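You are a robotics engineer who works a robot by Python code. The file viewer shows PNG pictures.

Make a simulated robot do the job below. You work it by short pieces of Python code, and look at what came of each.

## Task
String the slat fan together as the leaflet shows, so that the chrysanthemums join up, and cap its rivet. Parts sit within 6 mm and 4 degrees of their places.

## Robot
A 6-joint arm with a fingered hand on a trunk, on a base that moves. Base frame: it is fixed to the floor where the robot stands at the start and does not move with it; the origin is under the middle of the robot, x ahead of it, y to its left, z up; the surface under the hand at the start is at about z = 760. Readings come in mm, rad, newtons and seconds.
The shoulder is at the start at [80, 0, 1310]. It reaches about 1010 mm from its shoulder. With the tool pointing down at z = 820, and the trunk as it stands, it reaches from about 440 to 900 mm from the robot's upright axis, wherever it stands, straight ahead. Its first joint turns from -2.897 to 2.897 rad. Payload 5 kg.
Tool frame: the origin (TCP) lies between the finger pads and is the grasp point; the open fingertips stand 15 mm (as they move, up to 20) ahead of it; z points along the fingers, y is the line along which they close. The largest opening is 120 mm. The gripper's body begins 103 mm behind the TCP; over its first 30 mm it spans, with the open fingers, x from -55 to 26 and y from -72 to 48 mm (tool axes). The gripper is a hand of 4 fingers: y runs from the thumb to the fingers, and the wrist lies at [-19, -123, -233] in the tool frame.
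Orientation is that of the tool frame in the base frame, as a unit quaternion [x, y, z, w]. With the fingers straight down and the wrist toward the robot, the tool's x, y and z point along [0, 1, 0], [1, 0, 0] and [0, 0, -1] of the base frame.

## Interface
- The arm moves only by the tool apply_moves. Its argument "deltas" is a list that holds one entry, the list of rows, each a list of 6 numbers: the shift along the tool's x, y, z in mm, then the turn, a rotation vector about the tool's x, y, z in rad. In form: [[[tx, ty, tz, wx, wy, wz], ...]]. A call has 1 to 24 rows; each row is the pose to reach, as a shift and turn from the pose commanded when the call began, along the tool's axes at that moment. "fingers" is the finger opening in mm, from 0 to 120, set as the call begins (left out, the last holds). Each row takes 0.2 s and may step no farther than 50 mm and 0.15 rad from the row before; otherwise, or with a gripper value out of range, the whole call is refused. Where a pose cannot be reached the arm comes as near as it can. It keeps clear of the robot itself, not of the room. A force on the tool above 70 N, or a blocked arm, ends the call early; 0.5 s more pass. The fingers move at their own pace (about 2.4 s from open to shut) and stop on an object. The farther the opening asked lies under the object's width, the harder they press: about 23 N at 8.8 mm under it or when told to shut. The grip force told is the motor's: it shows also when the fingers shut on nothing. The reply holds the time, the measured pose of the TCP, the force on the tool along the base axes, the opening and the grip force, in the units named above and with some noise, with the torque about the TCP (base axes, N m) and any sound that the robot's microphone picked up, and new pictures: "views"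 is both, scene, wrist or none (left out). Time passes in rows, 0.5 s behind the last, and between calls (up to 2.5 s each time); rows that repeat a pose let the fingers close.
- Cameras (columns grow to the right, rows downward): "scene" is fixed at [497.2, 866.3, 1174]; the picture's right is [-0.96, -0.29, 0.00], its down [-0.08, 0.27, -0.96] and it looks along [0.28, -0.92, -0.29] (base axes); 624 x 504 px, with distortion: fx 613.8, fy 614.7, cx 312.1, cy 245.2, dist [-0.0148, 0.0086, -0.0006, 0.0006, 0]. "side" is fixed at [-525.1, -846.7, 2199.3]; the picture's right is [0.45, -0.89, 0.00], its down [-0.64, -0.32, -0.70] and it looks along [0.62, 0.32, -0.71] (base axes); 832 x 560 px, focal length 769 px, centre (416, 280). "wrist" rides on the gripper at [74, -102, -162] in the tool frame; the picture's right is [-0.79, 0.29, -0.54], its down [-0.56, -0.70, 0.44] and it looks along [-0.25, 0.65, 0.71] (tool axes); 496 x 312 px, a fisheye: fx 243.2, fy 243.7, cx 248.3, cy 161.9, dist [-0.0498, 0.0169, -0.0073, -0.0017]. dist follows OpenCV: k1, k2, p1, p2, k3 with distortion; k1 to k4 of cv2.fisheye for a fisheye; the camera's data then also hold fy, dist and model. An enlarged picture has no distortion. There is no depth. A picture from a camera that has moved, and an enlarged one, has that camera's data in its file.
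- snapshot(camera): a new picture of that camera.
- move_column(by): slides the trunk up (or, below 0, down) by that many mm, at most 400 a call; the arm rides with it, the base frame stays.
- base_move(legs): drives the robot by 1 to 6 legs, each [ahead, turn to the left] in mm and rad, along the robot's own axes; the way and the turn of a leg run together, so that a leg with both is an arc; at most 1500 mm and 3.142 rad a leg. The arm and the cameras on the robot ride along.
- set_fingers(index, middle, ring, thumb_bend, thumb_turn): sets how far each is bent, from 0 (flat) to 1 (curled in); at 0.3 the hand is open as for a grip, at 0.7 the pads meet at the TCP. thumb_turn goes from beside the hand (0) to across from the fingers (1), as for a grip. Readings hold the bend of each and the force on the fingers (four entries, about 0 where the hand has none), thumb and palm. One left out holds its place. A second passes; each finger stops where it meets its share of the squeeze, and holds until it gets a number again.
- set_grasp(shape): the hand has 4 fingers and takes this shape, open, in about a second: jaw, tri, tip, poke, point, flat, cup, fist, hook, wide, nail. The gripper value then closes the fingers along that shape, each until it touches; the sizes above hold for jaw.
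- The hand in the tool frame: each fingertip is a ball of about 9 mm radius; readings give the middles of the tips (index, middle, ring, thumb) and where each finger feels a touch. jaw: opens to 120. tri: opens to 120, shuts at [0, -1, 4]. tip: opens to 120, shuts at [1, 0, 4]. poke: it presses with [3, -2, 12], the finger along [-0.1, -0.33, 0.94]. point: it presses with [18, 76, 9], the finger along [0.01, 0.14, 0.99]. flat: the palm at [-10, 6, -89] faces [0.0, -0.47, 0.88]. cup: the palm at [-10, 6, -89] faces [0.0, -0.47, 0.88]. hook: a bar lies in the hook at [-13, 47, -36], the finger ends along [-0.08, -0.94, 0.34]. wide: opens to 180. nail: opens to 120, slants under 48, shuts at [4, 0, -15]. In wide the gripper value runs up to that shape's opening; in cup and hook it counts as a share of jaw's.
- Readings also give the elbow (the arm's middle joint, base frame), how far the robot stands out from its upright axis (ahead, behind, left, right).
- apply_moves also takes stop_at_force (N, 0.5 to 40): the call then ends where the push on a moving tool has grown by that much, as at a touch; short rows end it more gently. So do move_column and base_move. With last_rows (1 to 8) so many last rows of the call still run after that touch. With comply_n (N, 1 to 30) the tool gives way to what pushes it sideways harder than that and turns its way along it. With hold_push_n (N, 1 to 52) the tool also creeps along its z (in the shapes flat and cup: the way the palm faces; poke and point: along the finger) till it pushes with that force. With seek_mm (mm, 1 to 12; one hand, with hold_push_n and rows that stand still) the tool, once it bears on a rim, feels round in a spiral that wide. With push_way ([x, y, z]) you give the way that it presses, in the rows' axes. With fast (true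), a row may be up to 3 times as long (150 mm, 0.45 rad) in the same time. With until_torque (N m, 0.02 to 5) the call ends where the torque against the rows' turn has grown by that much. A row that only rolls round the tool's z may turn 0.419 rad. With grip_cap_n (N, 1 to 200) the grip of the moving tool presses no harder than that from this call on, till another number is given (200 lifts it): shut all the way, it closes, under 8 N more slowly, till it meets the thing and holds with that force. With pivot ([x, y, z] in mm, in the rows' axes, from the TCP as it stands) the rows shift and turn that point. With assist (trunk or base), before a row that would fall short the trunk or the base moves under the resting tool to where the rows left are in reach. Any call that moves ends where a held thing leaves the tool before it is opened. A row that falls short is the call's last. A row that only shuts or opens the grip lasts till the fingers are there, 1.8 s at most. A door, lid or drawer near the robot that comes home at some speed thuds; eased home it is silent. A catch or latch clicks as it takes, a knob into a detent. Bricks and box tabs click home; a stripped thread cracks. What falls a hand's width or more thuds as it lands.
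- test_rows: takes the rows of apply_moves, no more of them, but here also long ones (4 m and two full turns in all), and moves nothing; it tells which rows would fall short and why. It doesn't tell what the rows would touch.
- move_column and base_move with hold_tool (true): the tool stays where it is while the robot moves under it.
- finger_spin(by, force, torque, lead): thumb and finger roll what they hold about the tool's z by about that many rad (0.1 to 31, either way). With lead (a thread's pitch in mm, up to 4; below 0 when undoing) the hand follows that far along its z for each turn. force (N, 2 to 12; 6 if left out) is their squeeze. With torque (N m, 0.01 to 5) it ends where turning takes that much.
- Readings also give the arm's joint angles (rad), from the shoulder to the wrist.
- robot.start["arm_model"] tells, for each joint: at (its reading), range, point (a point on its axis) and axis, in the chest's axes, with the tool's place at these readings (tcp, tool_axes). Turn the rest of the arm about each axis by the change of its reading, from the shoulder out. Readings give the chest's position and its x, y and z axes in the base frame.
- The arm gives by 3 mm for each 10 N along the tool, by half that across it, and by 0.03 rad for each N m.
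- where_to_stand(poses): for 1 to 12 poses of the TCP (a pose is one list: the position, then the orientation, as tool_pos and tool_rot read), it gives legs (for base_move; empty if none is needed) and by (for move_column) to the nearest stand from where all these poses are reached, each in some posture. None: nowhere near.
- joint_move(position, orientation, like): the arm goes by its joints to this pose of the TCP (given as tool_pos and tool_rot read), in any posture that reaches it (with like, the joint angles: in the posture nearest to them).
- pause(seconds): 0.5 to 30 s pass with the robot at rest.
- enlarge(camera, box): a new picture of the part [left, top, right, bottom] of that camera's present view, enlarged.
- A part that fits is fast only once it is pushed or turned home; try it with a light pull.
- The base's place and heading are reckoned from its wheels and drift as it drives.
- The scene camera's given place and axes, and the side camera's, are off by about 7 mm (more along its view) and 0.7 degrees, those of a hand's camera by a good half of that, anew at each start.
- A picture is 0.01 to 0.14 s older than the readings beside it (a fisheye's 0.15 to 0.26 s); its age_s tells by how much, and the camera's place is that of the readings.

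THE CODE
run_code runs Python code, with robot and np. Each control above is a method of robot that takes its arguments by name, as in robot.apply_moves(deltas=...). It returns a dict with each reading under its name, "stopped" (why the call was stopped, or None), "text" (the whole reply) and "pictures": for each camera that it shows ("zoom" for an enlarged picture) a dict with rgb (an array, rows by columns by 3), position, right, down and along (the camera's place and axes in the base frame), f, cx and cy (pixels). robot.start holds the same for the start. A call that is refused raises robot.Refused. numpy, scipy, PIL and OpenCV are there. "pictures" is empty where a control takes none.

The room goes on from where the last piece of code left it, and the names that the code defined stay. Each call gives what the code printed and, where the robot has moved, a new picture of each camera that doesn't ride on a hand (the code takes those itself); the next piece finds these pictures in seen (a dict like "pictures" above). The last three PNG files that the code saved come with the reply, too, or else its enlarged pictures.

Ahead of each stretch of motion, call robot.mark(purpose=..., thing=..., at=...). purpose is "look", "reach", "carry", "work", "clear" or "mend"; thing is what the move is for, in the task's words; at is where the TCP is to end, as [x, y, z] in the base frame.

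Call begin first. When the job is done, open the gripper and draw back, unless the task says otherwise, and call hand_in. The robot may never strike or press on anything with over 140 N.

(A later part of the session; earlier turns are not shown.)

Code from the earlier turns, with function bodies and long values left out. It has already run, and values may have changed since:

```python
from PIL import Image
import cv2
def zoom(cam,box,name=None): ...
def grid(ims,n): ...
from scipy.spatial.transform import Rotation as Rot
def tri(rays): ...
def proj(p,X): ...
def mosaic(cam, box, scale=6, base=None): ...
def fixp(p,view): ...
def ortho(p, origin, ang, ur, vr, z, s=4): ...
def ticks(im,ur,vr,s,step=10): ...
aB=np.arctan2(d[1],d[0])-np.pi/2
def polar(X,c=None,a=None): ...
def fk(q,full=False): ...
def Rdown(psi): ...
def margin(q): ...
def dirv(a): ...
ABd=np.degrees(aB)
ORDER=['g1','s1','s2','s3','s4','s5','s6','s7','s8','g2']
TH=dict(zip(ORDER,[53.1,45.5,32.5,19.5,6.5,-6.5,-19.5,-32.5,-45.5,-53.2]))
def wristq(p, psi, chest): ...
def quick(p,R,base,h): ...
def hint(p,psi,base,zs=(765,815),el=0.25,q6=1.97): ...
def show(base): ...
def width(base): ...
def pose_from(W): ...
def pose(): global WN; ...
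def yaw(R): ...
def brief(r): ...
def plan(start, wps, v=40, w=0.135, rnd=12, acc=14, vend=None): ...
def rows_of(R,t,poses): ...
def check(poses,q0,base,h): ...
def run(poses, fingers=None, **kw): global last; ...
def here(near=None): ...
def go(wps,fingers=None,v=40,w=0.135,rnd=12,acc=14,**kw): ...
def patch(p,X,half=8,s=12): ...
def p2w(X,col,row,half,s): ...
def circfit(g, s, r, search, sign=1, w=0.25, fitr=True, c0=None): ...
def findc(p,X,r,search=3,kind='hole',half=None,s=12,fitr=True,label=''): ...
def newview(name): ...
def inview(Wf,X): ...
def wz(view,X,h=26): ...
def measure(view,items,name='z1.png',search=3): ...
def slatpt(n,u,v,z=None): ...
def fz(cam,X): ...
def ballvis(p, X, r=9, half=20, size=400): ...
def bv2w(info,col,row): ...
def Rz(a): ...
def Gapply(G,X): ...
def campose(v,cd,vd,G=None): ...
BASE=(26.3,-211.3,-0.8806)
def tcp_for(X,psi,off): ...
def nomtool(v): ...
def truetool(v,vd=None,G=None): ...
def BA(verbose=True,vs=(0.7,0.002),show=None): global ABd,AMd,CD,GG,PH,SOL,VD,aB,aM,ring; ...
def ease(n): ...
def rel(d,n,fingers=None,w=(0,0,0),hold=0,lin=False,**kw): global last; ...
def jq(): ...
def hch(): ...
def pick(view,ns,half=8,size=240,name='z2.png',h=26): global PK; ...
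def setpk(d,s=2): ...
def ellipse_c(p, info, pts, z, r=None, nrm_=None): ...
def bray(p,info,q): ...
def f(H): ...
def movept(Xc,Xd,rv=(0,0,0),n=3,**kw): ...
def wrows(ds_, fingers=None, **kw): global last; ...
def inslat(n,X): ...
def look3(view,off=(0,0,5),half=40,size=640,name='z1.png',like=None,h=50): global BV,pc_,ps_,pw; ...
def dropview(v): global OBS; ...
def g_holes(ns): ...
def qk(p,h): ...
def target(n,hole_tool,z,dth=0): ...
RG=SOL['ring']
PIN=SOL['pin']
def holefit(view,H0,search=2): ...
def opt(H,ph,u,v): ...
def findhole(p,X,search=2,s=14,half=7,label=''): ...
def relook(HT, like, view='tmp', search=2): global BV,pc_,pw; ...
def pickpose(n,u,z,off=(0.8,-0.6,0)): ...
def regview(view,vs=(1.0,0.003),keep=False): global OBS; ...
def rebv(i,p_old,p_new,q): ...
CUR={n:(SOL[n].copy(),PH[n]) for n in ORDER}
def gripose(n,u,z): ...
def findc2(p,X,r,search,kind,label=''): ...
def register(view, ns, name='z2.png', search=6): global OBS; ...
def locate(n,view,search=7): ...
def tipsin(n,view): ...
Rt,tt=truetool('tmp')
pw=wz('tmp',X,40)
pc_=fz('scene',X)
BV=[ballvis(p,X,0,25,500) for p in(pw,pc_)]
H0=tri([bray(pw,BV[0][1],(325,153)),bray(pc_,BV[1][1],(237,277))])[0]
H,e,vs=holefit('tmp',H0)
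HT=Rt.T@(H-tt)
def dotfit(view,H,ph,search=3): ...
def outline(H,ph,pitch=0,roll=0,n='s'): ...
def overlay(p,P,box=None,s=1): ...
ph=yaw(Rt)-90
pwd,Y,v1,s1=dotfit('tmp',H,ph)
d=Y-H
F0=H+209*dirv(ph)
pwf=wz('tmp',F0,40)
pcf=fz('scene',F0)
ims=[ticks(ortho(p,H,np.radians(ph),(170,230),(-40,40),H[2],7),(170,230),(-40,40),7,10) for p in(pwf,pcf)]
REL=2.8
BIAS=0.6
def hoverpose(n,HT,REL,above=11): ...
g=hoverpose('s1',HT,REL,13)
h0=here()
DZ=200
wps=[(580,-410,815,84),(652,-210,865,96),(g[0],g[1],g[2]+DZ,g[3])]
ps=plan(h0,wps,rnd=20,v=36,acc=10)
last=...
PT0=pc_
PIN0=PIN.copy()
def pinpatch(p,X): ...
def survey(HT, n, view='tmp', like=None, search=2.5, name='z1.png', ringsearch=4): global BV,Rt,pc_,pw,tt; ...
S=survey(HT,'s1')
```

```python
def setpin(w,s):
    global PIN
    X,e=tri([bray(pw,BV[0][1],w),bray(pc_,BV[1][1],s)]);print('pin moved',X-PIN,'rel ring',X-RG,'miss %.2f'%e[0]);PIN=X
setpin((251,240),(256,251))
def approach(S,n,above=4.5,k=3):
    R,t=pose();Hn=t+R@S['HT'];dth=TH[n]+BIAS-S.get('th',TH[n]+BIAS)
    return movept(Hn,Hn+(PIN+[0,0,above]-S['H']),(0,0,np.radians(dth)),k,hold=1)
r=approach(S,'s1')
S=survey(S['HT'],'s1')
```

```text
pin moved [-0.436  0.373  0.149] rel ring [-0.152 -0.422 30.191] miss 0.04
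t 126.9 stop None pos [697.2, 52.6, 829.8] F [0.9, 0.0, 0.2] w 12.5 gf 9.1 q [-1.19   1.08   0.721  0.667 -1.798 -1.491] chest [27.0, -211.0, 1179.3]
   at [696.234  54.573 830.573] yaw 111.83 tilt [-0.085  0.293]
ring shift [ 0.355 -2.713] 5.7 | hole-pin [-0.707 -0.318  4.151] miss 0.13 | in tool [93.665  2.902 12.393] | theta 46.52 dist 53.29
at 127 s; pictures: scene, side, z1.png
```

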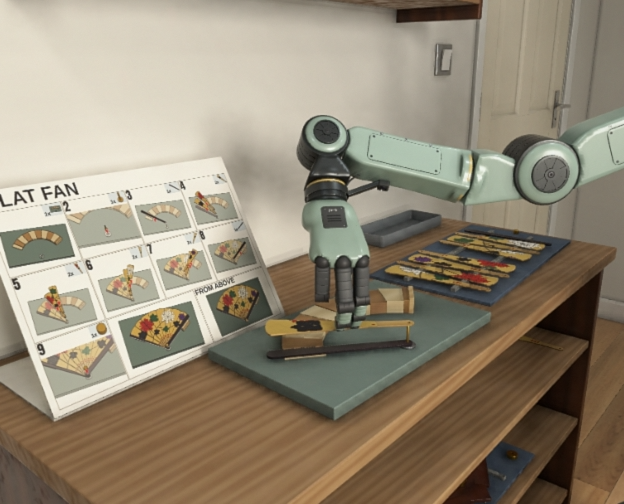

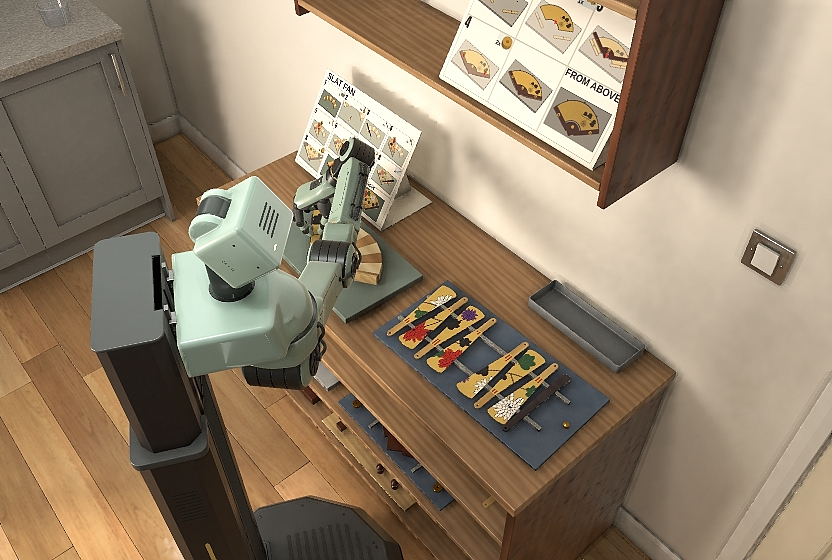

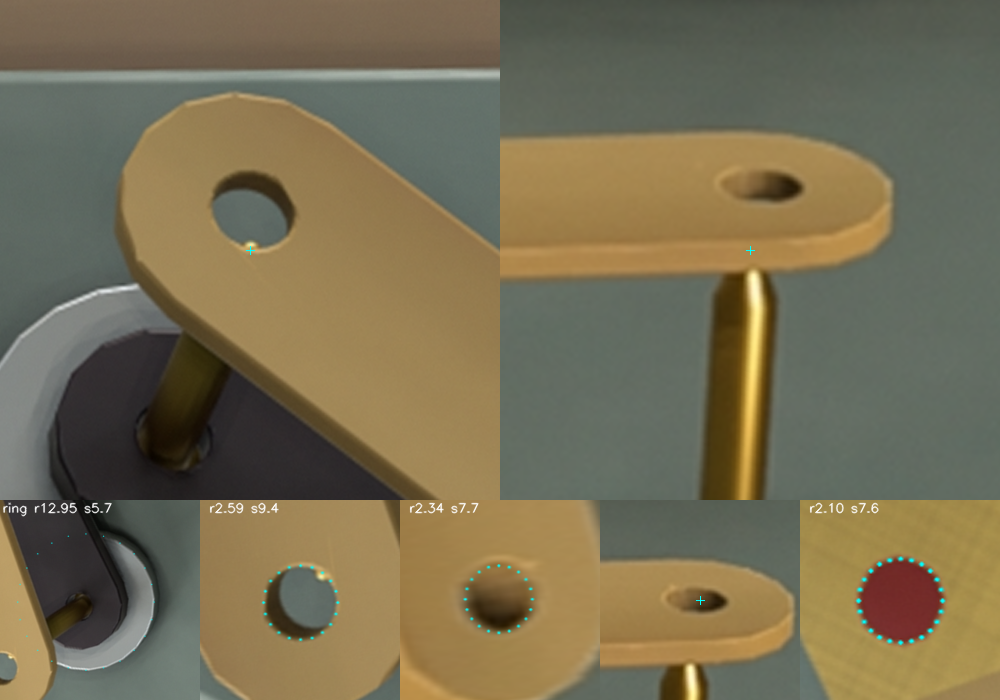

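```python
c=np.array([.35,.25,0])
r=wrows([c+[0,0,-1],c+[0,0,-3.5],c+[0,0,-7],c+[0,0,-11],c+[0,0,-14]],stop_at_force=2)
print(last.get('touch'))
def pinlook(z=15,half=20,name='z1.png'):
    global pw,pc_,BV
    dropview('tmp2');newview('tmp2');VD['tmp2']=VD['tmp'].copy()
    p=wz('tmp2',RG,30);Y,v0,s0=findc(p,RG,12.95,2.5,'disc',fitr=False,label='ring');VD['tmp2'][:3]+=RG-Y
    X=RG+[0,0,z];pw=wz('tmp2',X,30);pc_=fz('scene',X);BV=[ballvis(p,X,0,half,600) for p in(pw,pc_)]
    Image.fromarray(grid([b[0] for b in BV],2)).save(name)
    R_,t_=truetool('tmp2');print('expected hole-pin',t_+R_@S['HT']-PIN,'ring score %.1f'%s0)
pinlook()
```

```text
t 128.4 stop None pos [697.8, 52.5, 816.4] F [-0.9, -0.2, -1.0] w 12.5 gf 8.7 q [-1.19   1.077  0.689  0.663 -1.77  -1.511] chest [26.9, -211.0, 1179.3]
   at [695.954  54.376 817.432] moved [ -0.28   -0.197 -13.14 ] yaw 111.99 tilt [0.045 0.335] None [0.9, 4.4, 0.0, 0.1, 5.3, 0.0]
[[16.4, 10.8, 14.5], [-10.7, 12.4, 13.2], None, [-6.3, -16.6, 13.1]]
expected hole-pin [-0.216  0.26  -9.214] ring score 5.3
at 128 s; pictures: scene, side, z1.png
```

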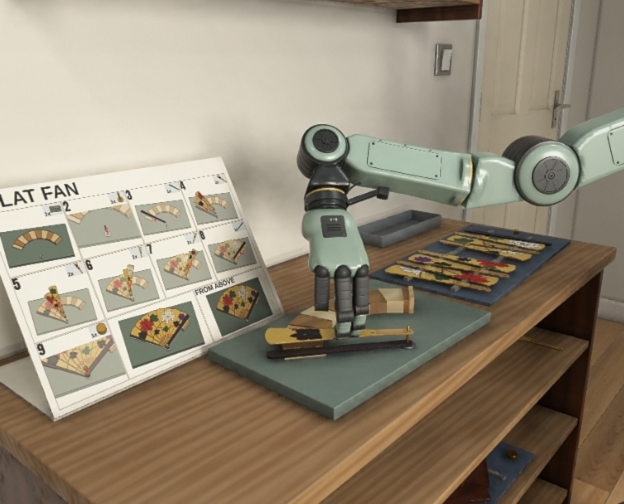

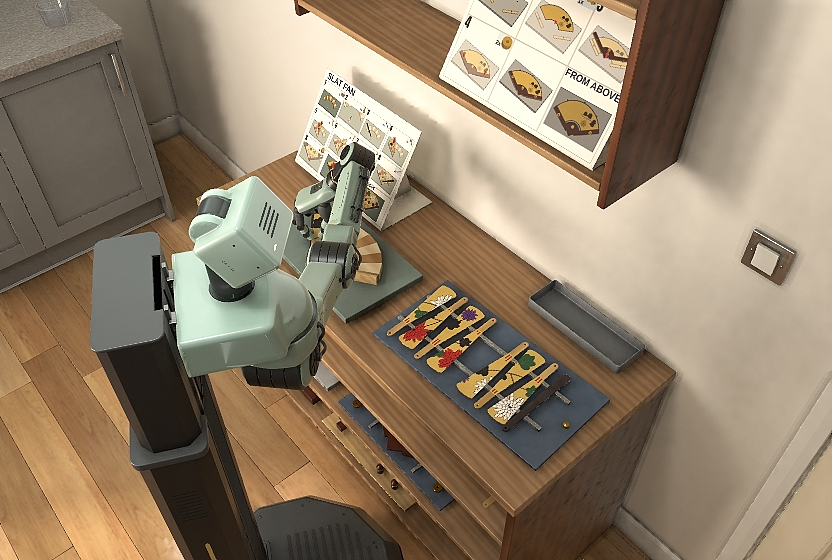

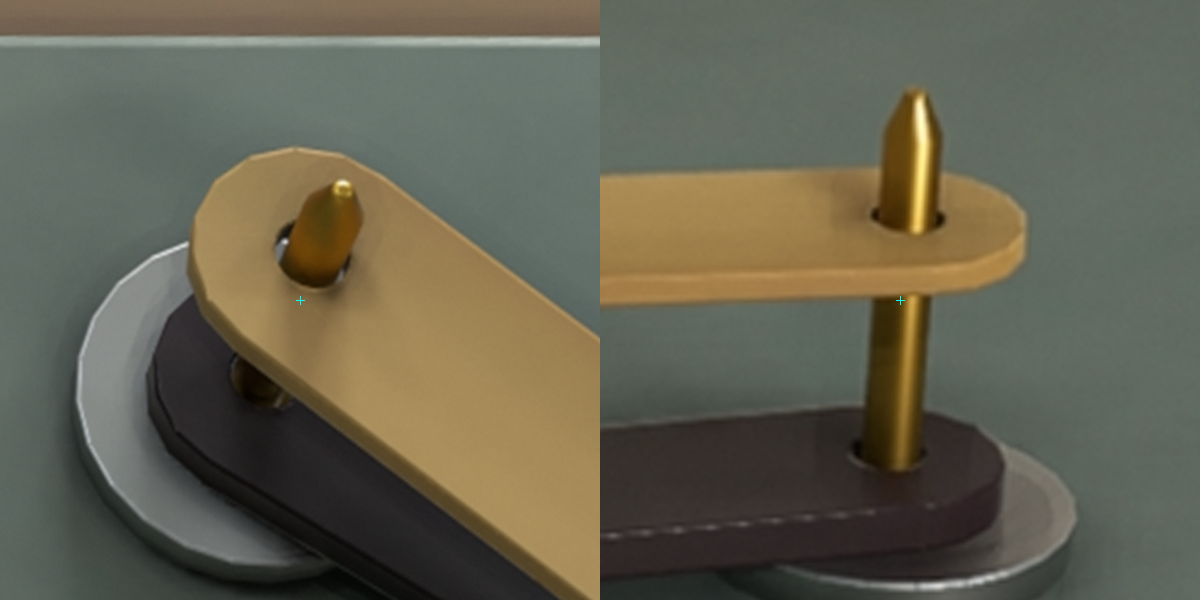

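```python
r=wrows([(0,0,-3.5),(0,0,-7.5),(0,0,-10.5),(0,0,-12.5)],stop_at_force=1.5)
print(last.get('touch'));pinlook(name='z2.png')
robot.mark(purpose='clear',thing='slat 1',at=[696.,54.,900.])
r=wrows([(0,0,0)]*4,fingers=28)
print(last['fingertips'],last.get('touch'))
p=zoom('scene',[255,285,435,385],'z1.png');pinlook(name='z3.png')
```

```text
t 129.4 stop None pos [698.4, 52.5, 803.2] F [0.4, -0.1, -0.2] w 12.5 gf 9.2 q [-1.19   1.077  0.653  0.658 -1.74  -1.534] chest [27.0, -211.0, 1179.3]
   at [697.3    55.231 804.115] moved [  1.346   0.855 -13.317] yaw 111.97 tilt [-0.025  0.251] None [0.9, 4.4, 0.0, 0.1, 5.3, 0.0]
[[15.8, 10.6, 14.2], [-11.9, 12.8, 13.9], None, [-5.6, -16.7, 12.7]]
expected hole-pin [ -0.15    1.55  -22.376] ring score 5.8
t 131.0 stop None pos [698.4, 52.5, 803.3] F [-0.2, -0.2, -0.2] w 27.9 gf 0.0 q [-1.19   1.075  0.654  0.658 -1.742 -1.534] chest [26.9, -211.0, 1179.3]
   at [697.296  55.181 804.271] moved [-0.004 -0.05   0.156] yaw 111.98 tilt [0.012 0.268] [-0.28, 0.17, -0.06] [0.1, 0.0, 0.0, 0.0, 0.1, 0.0]
[[11.7, 23.1, 5.2], [-11.5, 23.2, 4.9], [-32.3, -7.8, -64.7], [0.5, -24.0, 2.2]] None
expected hole-pin [  0.888   0.468 -22.287] ring score 6.8
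at 131 s; pictures: scene, side, z2.png, z1.png, z3.png
```

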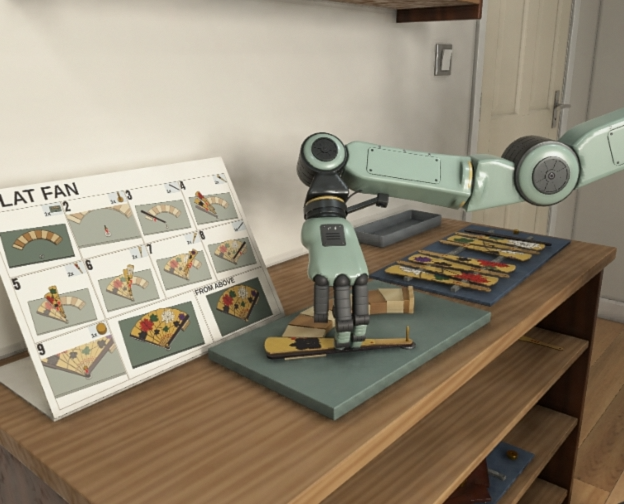

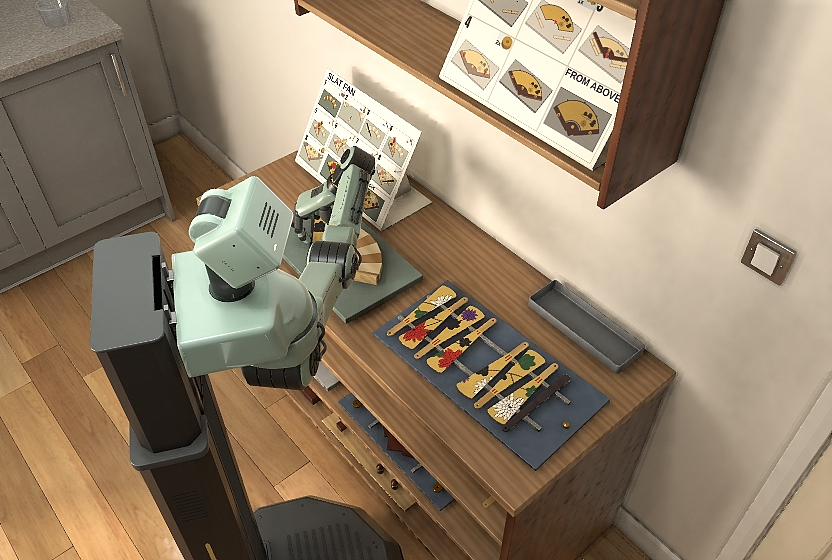

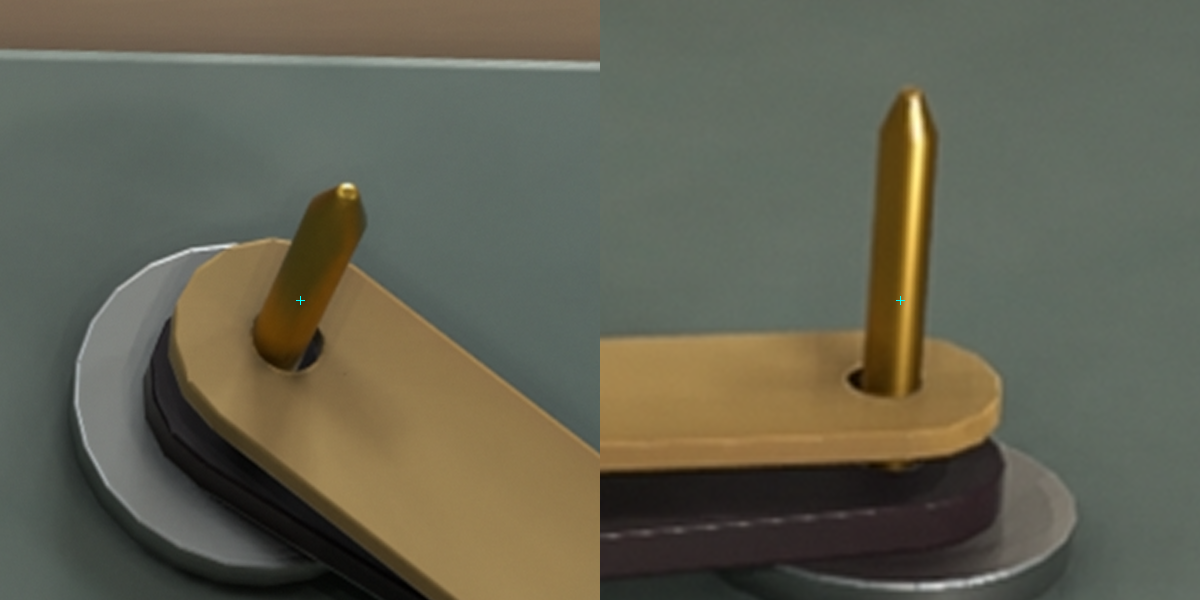

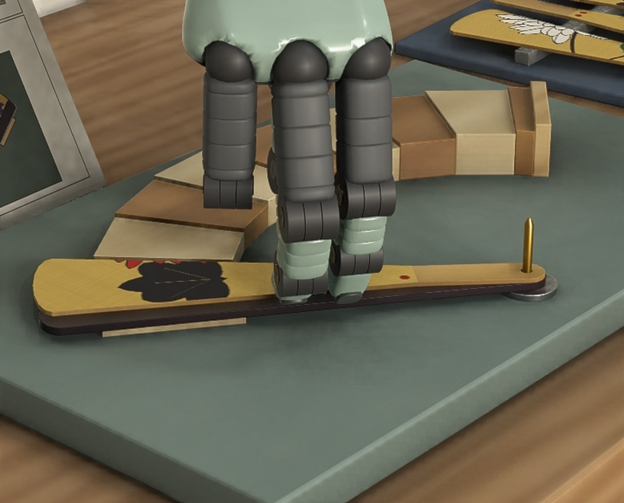

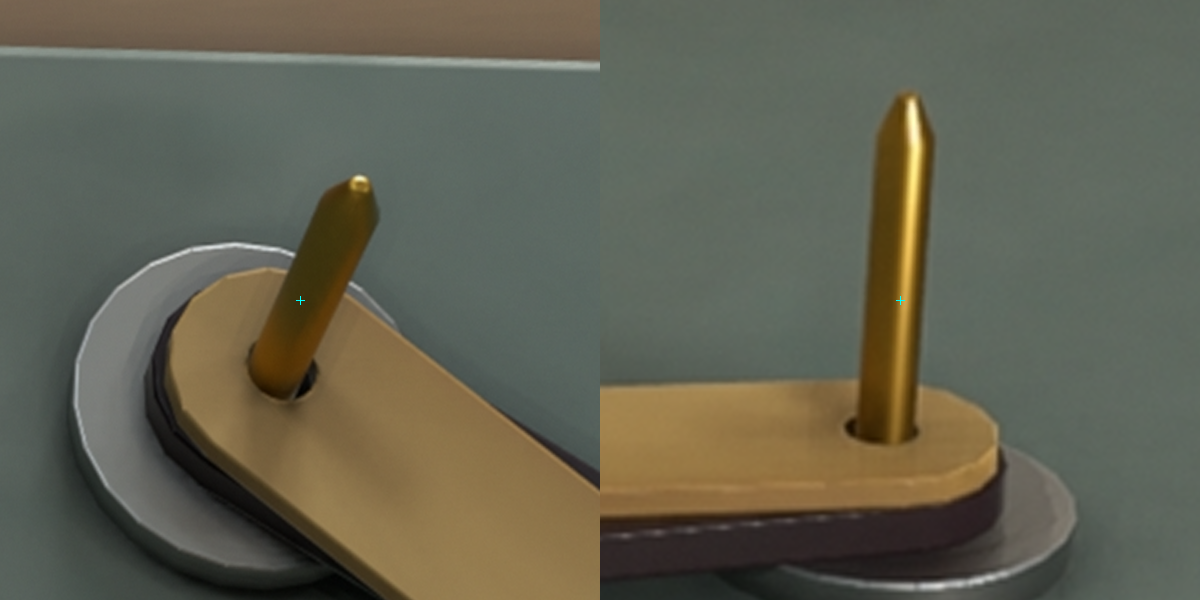

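```python
last=robot.move_column(by=228);brief(last)
ZSEAT={n:RG[2]+3.7+2.07*i for i,n in enumerate(ORDER)};ZSEAT['g2']=ZSEAT['s8']+3.7   # top faces when seated
def fanview(p,z,ns=(),s=3.5,vr=(-190,190),ur=(-20,225)):
    im=ticks(ortho(p,RG,aB,ur,vr,z,s),ur,vr,s,20)
    for n in ns:
        P=outline(np.r_[RG[:2],z],ABd+TH[n],n=n)-RG
        for a in P: cv2.circle(im,(int((a@dirv(ABd-90)-vr[0])*s*16),int((ur[1]-a@dirv(ABd))*s*16)),20,(0,255,255),-1,cv2.LINE_AA,4)
    return im
def scenefan(): return fixp(mosaic('scene',[250,270,450,380],scale=6),'scene')
def angle_of(n,p,th0=None):
    th0=TH[n] if th0 is None else th0
    H=np.r_[RG[:2],ZSEAT[n]];D=opt(H,ABd+th0,52.9,-3.17)
    Y,v,s=findc2(p,D,2.1,2.4,'dot');d=Y-H
    return np.degrees(np.arctan2(d[1],d[0]))-3.43-ABd,np.linalg.norm(d),s
PF=scenefan()
Image.fromarray(np.vstack([fanview(PF,ZSEAT['s1'],['s1'],4,(-190,0),(-20,180)),fanview(PF,ZSEAT['g1'],['g1'],4,(-190,0),(-20,180))])).save('z1.png')
def feas(P,h):
    m=9
    for p in P:
        s=quick(np.array(p[:3]),Rdown(p[3]),BASE,h)
        if s is None: return -1
        m=min(m,1.99-s[1],s[0]-0.2)
    return m
def lerp(W,n=6): return np.vstack([np.linspace(a,b,n) for a,b in zip(W[:-1],W[1:])])
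def clear_ok(P,held):
    for p in P:
        pts=[np.r_[p[:2],p[2]-17]]
        if held: pts+=[np.r_[p[:2]+k*dirv(p[3]-90)[:2],p[2]-17] for k in(-100,-50,60,120)]
        for X in pts:
            r,a,_=polar(X)
            if r<35 and X[2]<PIN[2]+3: return False
            if r<215 and abs(a)<68 and X[2]<812: return False
            if X[0]*.921-X[1]*.389>835 and -860<X[1]<-490 and X[2]<806: return False
    return True
def route(a,b,h,held):
    a=np.array(a,float);b=np.array(b,float);k=np.radians(1)*40/0.135;best=None
    def length(W): return sum(max(np.linalg.norm((q-p)[:3]),abs(q[3]-p[3])*k)+0.3*np.linalg.norm((q-p)[:3]) for p,q in zip(W[:-1],W[1:]))
    W=[a,b];P=lerp(W,14)
    if feas(P,h)>0.03 and clear_ok(P[1:-1],held): return []
    for s in(0.3,0.5,0.7):
        for sp in(0.2,0.35,0.5,0.65,0.8):
            for dx in(0,30,60,100):
                for dz in(-60,-30,0,20,40):
                    v=a+(b-a)*s+np.r_[dx*dirv(-15)[:2],dz,0];v[3]=a[3]+(b[3]-a[3])*sp
                    if v[2]<812: continue
                    W=[a,v,b];L=length(W)
                    if best and L>=best[0]: continue
                    P=lerp(W,8)
                    if feas(P[1:-1],h)>0.03 and clear_ok(P[1:-1],held): best=(L,v)
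    return [best[1]] if best else None
TAP=3.0
g=gripose('s2',95,800);h0=here();print(g,h0)
via=route(h0,g+[0,0,14,0],hch(),False);print(via)
ps=plan(h0,via+[g+[0,0,14,0],g],rnd=14);print(len(ps),check(ps,jq(),BASE,hch()))
```

```text
t 134.7 stop None pos [697.6, 53.1, 1030.2] F [0.6, -0.1, -0.7] w 27.9 gf 0.0 q [-1.19   1.075  0.656  0.658 -1.742 -1.534] chest [27.0, -211.9, 1406.1]
[ 583.632 -353.566  800.    -108.869] [ 697.674   53.888 1031.149  111.763]
[]
32 {'margin': np.float64(0.1), 'elbow': np.float64(0.72), 'err': np.float64(0.0001), 'q': array([-0.96 ,  0.381,  0.   ,  1.275, -0.619, -1.882,  1.853])}
at 135 s; pictures: scene, side, z1.png
```

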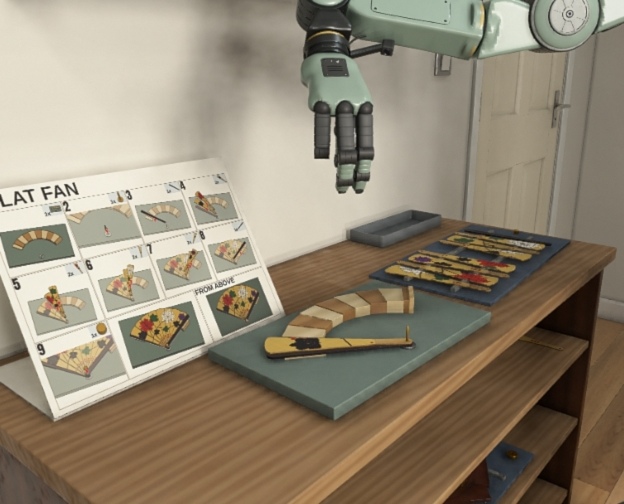

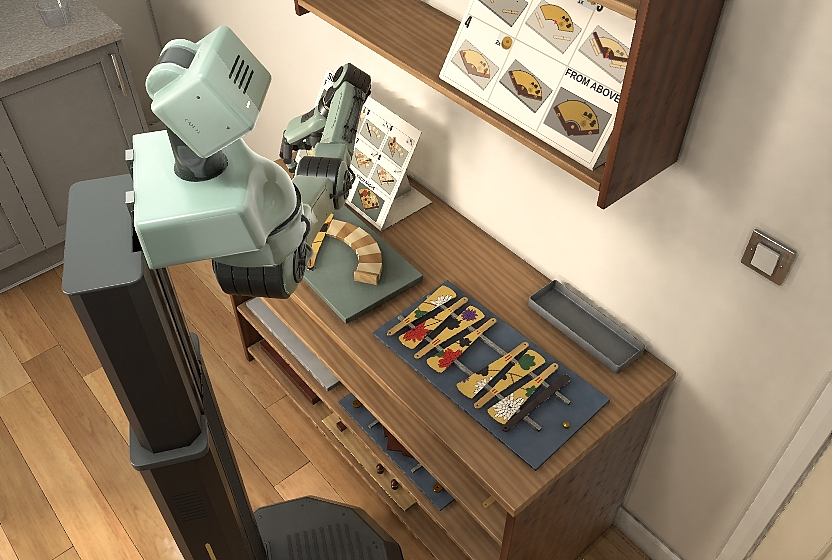

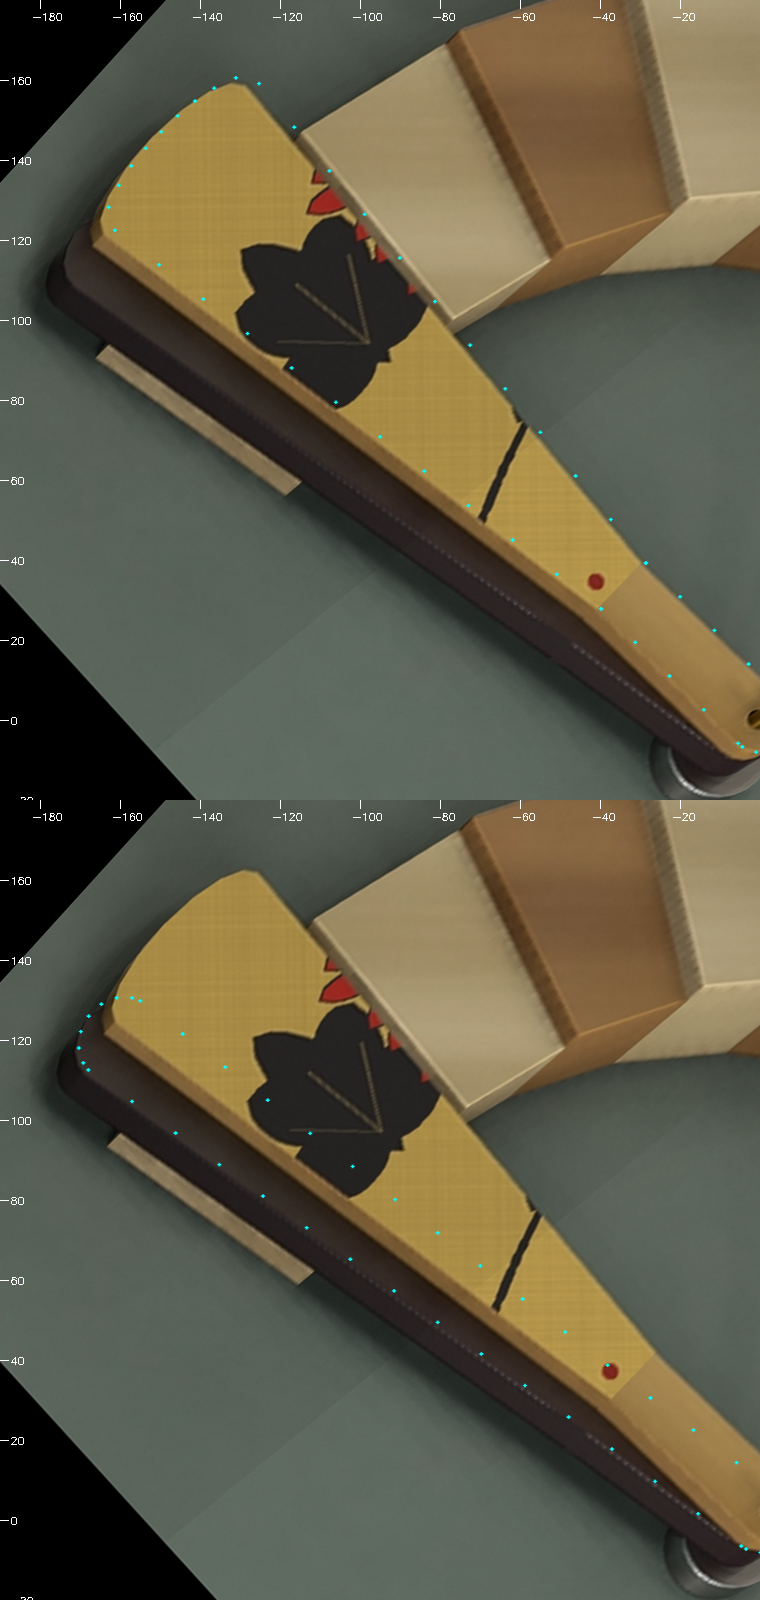

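```python
vs=[]
for n in ['s2','s3','s4','s5','s6','s7','s8']: vs+=locate(n,'side',search=8)
Image.fromarray(grid(vs,8)).save('z1.png')
def goto_pick(n,u=95,z=799,op=None):
    g=gripose(n,u,z);h0=here()
    robot.mark(purpose='reach',thing='slat '+n[1],at=[float(g[0]),float(g[1]),788.])
    W=[]
    if h0[2]<840: W=[np.r_[h0[:2],h0[2]+30,h0[3]]]
    a=W[0] if W else h0
    via=route(a,g+[0,0,14,0],hch(),False)
    ps=plan(h0,W+via+[g+[0,0,14,0],g],rnd=12);c=check(ps,jq(),BASE,hch());print(len(ps),c)
    assert c['margin']>0 and c['err']<1e-3
    return run(ps,fingers=op)
r=goto_pick('s2')
register('w15',['s2','s3','s7']);o=tipsin('s2','w15')
```

```text
s2 moved [0.076 0.008 0.   ] turn -0.03 dist 52.91 13.3 9.2 ok
s3 moved [ 0.041 -0.03   0.   ] turn 0.01 dist 52.93 13.0 8.8 ok
s4 moved [0.133 0.112 0.   ] turn -0.02 dist 53.10 12.3 8.4 ok
s5 moved [ 0.096 -0.113  0.   ] turn 0.02 dist 53.13 13.0 8.9 ok
s6 moved [-0.037  0.     0.   ] turn 0.03 dist 52.87 14.7 8.8 ok
s7 moved [-3.239 -6.239  0.   ] turn -1.76 dist 52.89 13.5 7.8 ok
s8 moved [0.091 0.008 0.   ] turn -0.04 dist 53.13 12.1 9.1 ok
32 {'margin': np.float64(0.1), 'elbow': np.float64(0.72), 'err': np.float64(0.0001), 'q': array([-0.96 ,  0.382,  0.   ,  1.271, -0.618, -1.88 ,  1.856])}
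t 141.9 stop None pos [583.3, -353.0, 800.5] F [-0.3, 0.7, -0.9] w 27.9 gf 0.0 q [-0.962  0.38   1.272 -0.616 -1.878  1.857] chest [26.9, -211.9, 1406.1]
   at [ 581.392 -353.336  800.215] yaw -109.00 tilt [0.054 0.139]
w15 reg [ 1.354 -0.795 -0.437  0.213 -2.478 -0.209] res max 0.3
w15 reg [ 1.43  -0.792 -0.773 -0.622 -2.177 -0.384] res max 0.3
tips u,v,z [[82.4, -23.6, 15.1], [105.6, -24.9, 15.4], [96.0, 22.9, 18.2]] beyond edge [11.6 10.2  9.3] yaw rel 2.9 tcp z over top 20.4
at 142 s; pictures: scene, side, z1.png, z2.png
```

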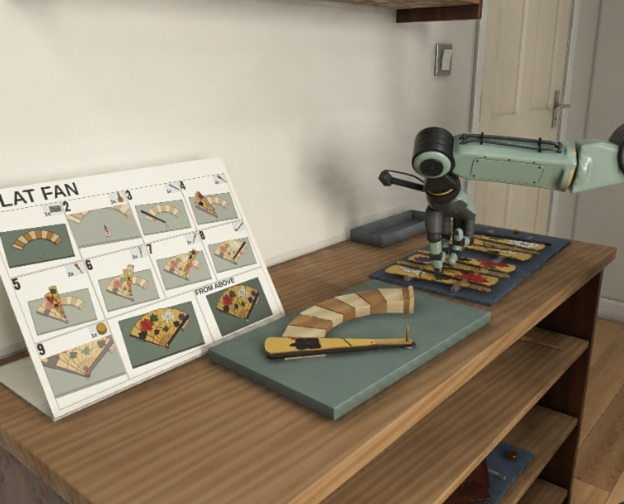

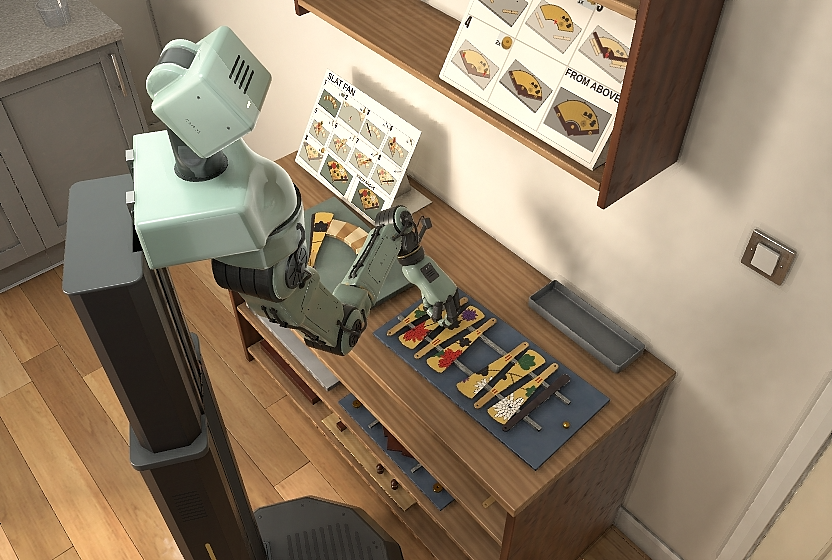

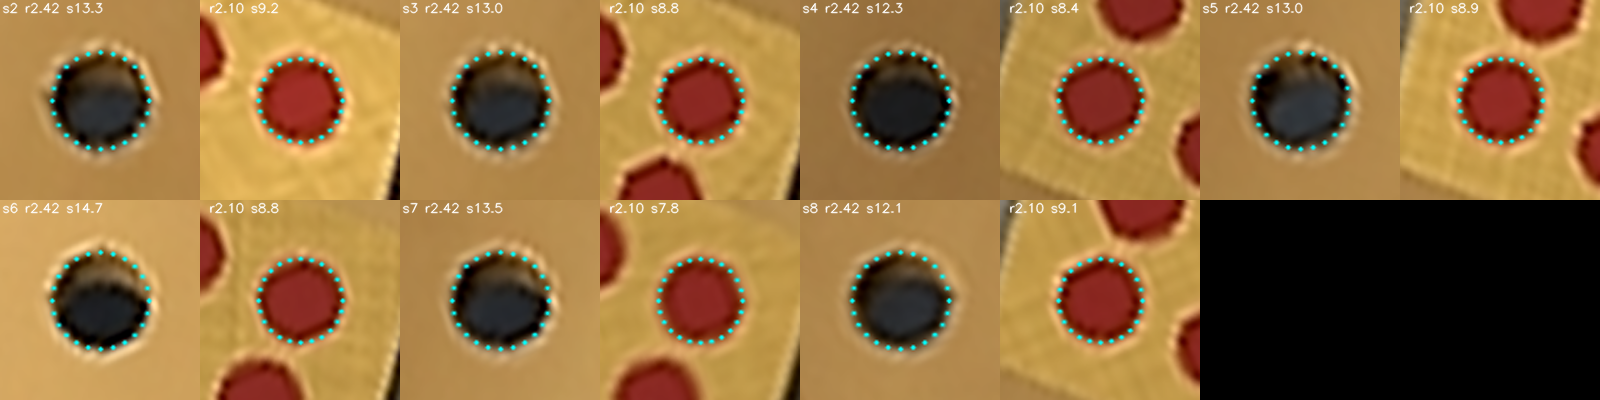

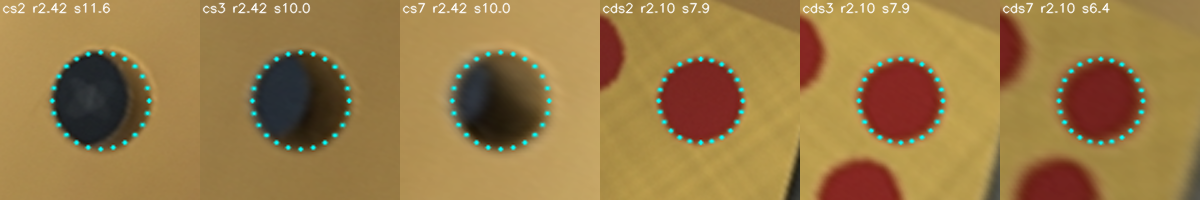

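```python
def grab(n,view,o,ns,depth=9.2):
    H,ph=CUR[n];Rt,tt=truetool(view)
    hw=8+(o[:,0]-48)*0.1158;b=np.abs(o[:,1])-hw
    d=((b[0]+b[1])/2-b[2])/2*dirv(ph-90);dz=tt[2]-H[2]-depth
    wrows([d*.8+[0,0,-dz*.3],d+[0,0,-dz*.65],d+[0,0,-dz*.9],d+[0,0,-dz]],stop_at_force=4)
    register(view,ns);o=tipsin(n,view);Rt,tt=truetool(view);e=tt[2]-H[2]-depth
    if abs(e)>2.2: print('height off',e);return False
    wrows([(0,0,-e if abs(e)>0.7 else 0)]*5,fingers=0,grip_cap_n=9)
    T=last.get('touch');print(last['fingertips'],T)
    return T is not None and all(T[i] is not None and 9.5<T[i][2]<15.5 for i in(0,1,3))
ok=grab('s2','w15',o,['s2','s3','s7']);print(ok)
def inhand(view,u=95,name='z1.png'):
    # hole and dot of the held slat from the wrist picture alone, at the nails' level
    global Rt,tt
    dropview('tmp');newview('tmp');VD['tmp']=VD[view].copy();Rt,tt=truetool('tmp')
    X=tt+Rt@[u-1,2.5,11.6];p=wz('tmp',X,34);H,v0,s0=findhole(p,X,7,half=12)
    H,v0,s0=findhole(p,H,1)
    ph=yaw(Rt)-90-np.degrees(np.arctan2((Rt.T@(H-tt))[1]+2,u));pwd,Y,v1,s1=dotfit('tmp',H,ph);d=Y-H
    rel_=((yaw(Rt)-90-(np.degrees(np.arctan2(d[1],d[0]))-3.43)+180)%360)-180
    print('in hand',Rt.T@(H-tt),'rel %.2f dist %.2f'%(rel_,np.linalg.norm(d)),round(s0,1),round(s1,1))
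    Image.fromarray(grid([v0,v1],2)).save(name);return Rt.T@(H-tt),rel_
if ok:
    robot.mark(purpose='carry',thing='slat 2',at=[704.,30.,805.])
    r=wrows([(0,0,3),(0,0,9),(0,0,16),(0,0,22),(0,0,24)]);print(last.get('touch'))
    HT,REL=inhand('w15');p=zoom('scene',[370,215,530,315],'z3.png')
```

```text
t 143.1 stop None pos [583.9, -353.6, 787.6] F [0.0, -0.1, -0.1] w 27.9 gf 0.0 q [-0.962  0.384  1.234 -0.611 -1.848  1.876] chest [26.9, -212.1, 1406.1]
   at [ 582.    -354.542  787.846] moved [  0.609  -1.206 -12.369] yaw -108.82 tilt [-0.057  0.035] None [0.0, 0.0, 0.1, 0.0, 0.1, 0.0]
w15 reg [ 1.139  0.817  0.235 -0.324 -1.001 -0.478] res max 0.4
w15 reg [ 0.88   1.003  0.557 -0.077 -2.65  -0.436] res max 0.4
tips u,v,z [[82.5, -22.9, 4.0], [105.6, -24.2, 4.3], [96.2, 23.5, 7.1]] beyond edge [10.9  9.6 10. ] yaw rel 3.1 tcp z over top 9.2
t 145.2 stop None pos [585.5, -352.8, 789.8] F [1.0, -1.0, 5.0] w 16.2 gf 8.6 q [-0.962  0.384  1.237 -0.613 -1.852  1.873] chest [26.5, -211.9, 1406.1]
   at [ 583.39  -353.848  790.491] moved [1.39  0.694 2.645] yaw -108.82 tilt [ 0.223 -0.002] [0.3, -0.1, 2.52] [0.3, 6.7, 0.0, 0.0, 5.6, 0.0]
[[11.1, 10.9, 2.7], [-12.1, 16.0, 4.6], [-33.1, -6.1, -76.4], [-0.6, -14.5, 1.4]] [[16.5, 10.4, 13.2], [-13.9, 12.1, 13.3], None, [-5.0, -16.0, 12.8]]
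True
t 146.5 stop None pos [585.3, -351.9, 811.0] F [-0.4, 0.3, 0.0] w 15.4 gf 9.3 q [-0.963  0.38   1.306 -0.623 -1.908  1.836] chest [26.8, -212.0, 1406.1]
   at [ 582.426 -352.237  811.809] moved [-0.964  1.612 21.318] yaw -108.94 tilt [0.076 0.033] None [0.9, 3.3, 0.0, 0.0, 4.8, 0.0]
[[15.7, 10.8, 12.6], [-15.0, 13.2, 13.7], None, [-5.5, -15.7, 13.1]]
in hand [94.076  3.839 11.598] rel 3.11 dist 53.06 10.4 7.3
at 147 s; pictures: scene, side, z2.png, z1.png, z3.png
```

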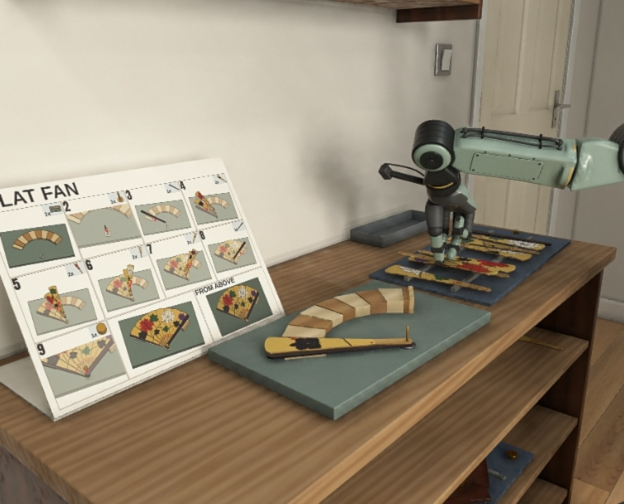

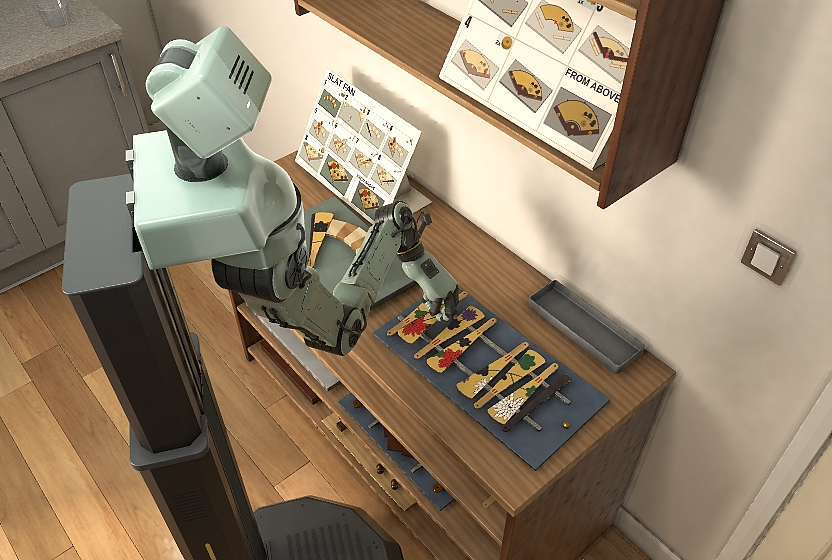

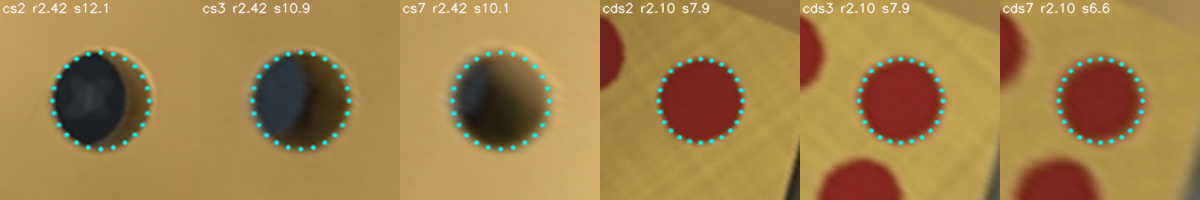

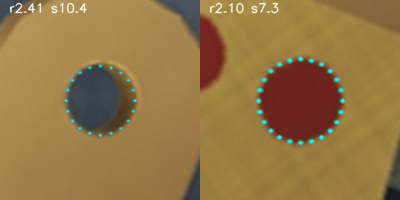

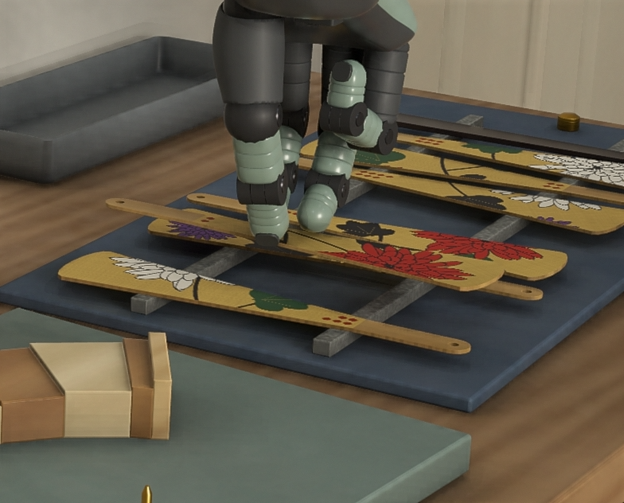

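```python
def carry(n,HT,REL,hplace=None,above=14,thing=None):
    global last
    g=hoverpose(n,HT,REL,above);h0=here();DZ=0 if hplace is None else hch()-hplace
    print('hover',g,qk(g,hch()-DZ),qk(g-[0,0,above+22,0],hch()-DZ))
    b=g+[0,0,DZ,0];tail=[b] if DZ>25 else [b+[0,0,14,0],b]
    via=route(h0,tail[0],hch(),True);print('via',via)
    ps=plan(h0,via+tail,rnd=14,v=36,w=0.125,acc=10);c=check(ps,jq(),BASE,hch());print(len(ps),c)
    assert c['margin']>0 and c['err']<1e-3 and clear_ok(ps[2:-2],True)
    robot.mark(purpose='carry',thing=thing or 'slat '+n[1],at=[float(g[0]),float(g[1]),float(ZSEAT[n]+14)])
    run(ps);print(last.get('touch'),last['finger forces'])
    if DZ and not last['stopped']:
        last=robot.move_column(by=-float(DZ));brief(last);print(last.get('touch'),last['finger forces'])
carry('s2',HT,REL,1280)
S=survey(HT,'s2',search=3.5,ringsearch=5)
```

```text
hover [702.749  31.204 839.593  99.107] [0.58 1.61] [0.46 1.52]
via []
32 {'margin': np.float64(0.1), 'elbow': np.float64(0.79), 'err': np.float64(0.0), 'q': array([-1.153,  0.921,  0.   ,  0.786,  0.642, -1.612, -1.398])}
t 153.7 stop None pos [700.4, 31.0, 967.0] F [0.0, -0.7, -0.9] w 15.4 gf 8.3 q [-1.155  0.906  0.815  0.644 -1.618 -1.396] chest [27.0, -211.9, 1406.1]
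   at [699.941  32.219 966.69 ] yaw 99.10 tilt [0.345 0.231]
[[16.2, 11.0, 12.2], [-17.6, 12.6, 13.9], None, [-6.1, -15.3, 12.6]] [1.0, 2.6, 0.0, 0.0, 4.0, 0.0]
t 156.1 stop None pos [701.3, 32.6, 842.1] F [0.2, 0.4, 0.3] w 15.3 gf 9.1 q [-1.155  0.906  0.803  0.642 -1.606 -1.401] chest [26.7, -211.8, 1286.6]
[[15.9, 10.9, 12.8], [-16.6, 13.3, 13.9], None, [-5.9, -15.2, 12.8]] [1.0, 2.7, 0.1, 0.0, 3.9, 0.0]
ring shift [ 2.483 -2.08 ] 7.2 | hole-pin [-1.903  0.758 14.2  ] miss 0.24 | in tool [94.499  4.692 13.02 ] | theta 33.34 dist 53.84
at 156 s; pictures: scene, side, z1.png
```

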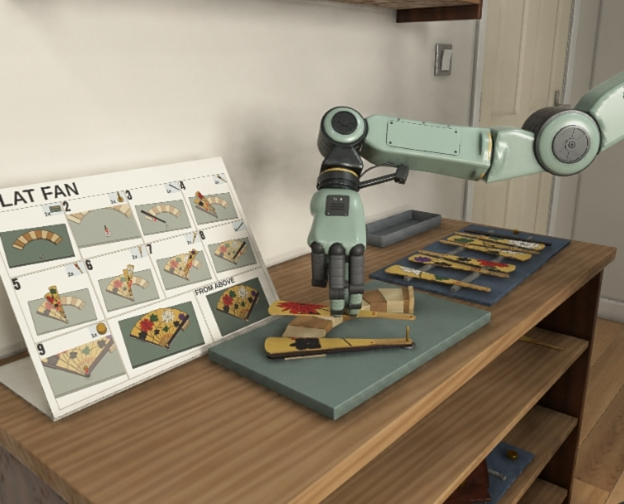

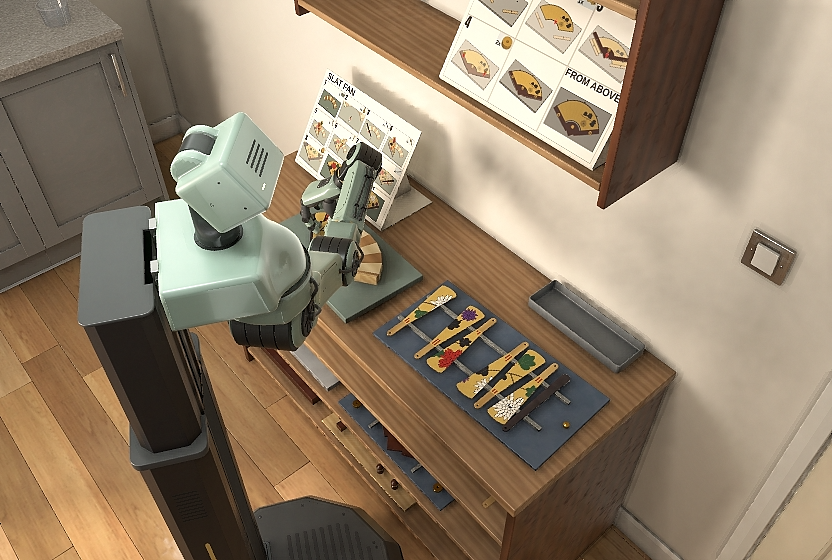

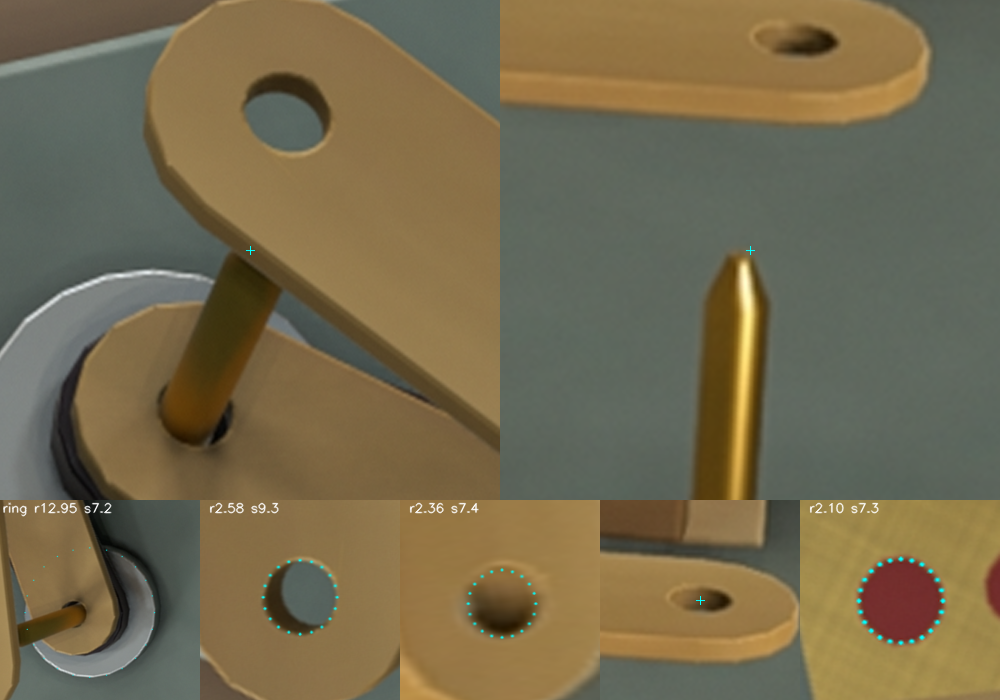

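```python
PINZ=PIN[2]
def setpin_s(s):
    global PIN
    o,d=bray(pc_,BV[1][1],s);X=o+d*(PINZ-o[2])/d[2];print('pin moved',X-PIN,'rel ring',X-RG);PIN=X
setpin_s((241,254))
r=approach(S,'s2')
S=survey(S['HT'],'s2')
```

```text
pin moved [0.453 0.74  0.   ] rel ring [ 0.301  0.318 30.191]
t 157.0 stop None pos [703.4, 31.4, 829.0] F [-0.4, -0.1, 0.4] w 15.3 gf 8.9 q [-1.154  0.915  0.752  0.642 -1.574 -1.428] chest [27.0, -211.8, 1286.6]
   at [702.585  33.165 830.165] yaw 99.09 tilt [0.28  0.251]
ring shift [-0.174 -1.897] 6.2 | hole-pin [-0.633 -0.081  3.213] miss 0.35 | in tool [93.897  4.324 12.455] | theta 33.28 dist 53.14
at 157 s; pictures: scene, side, z1.png
```

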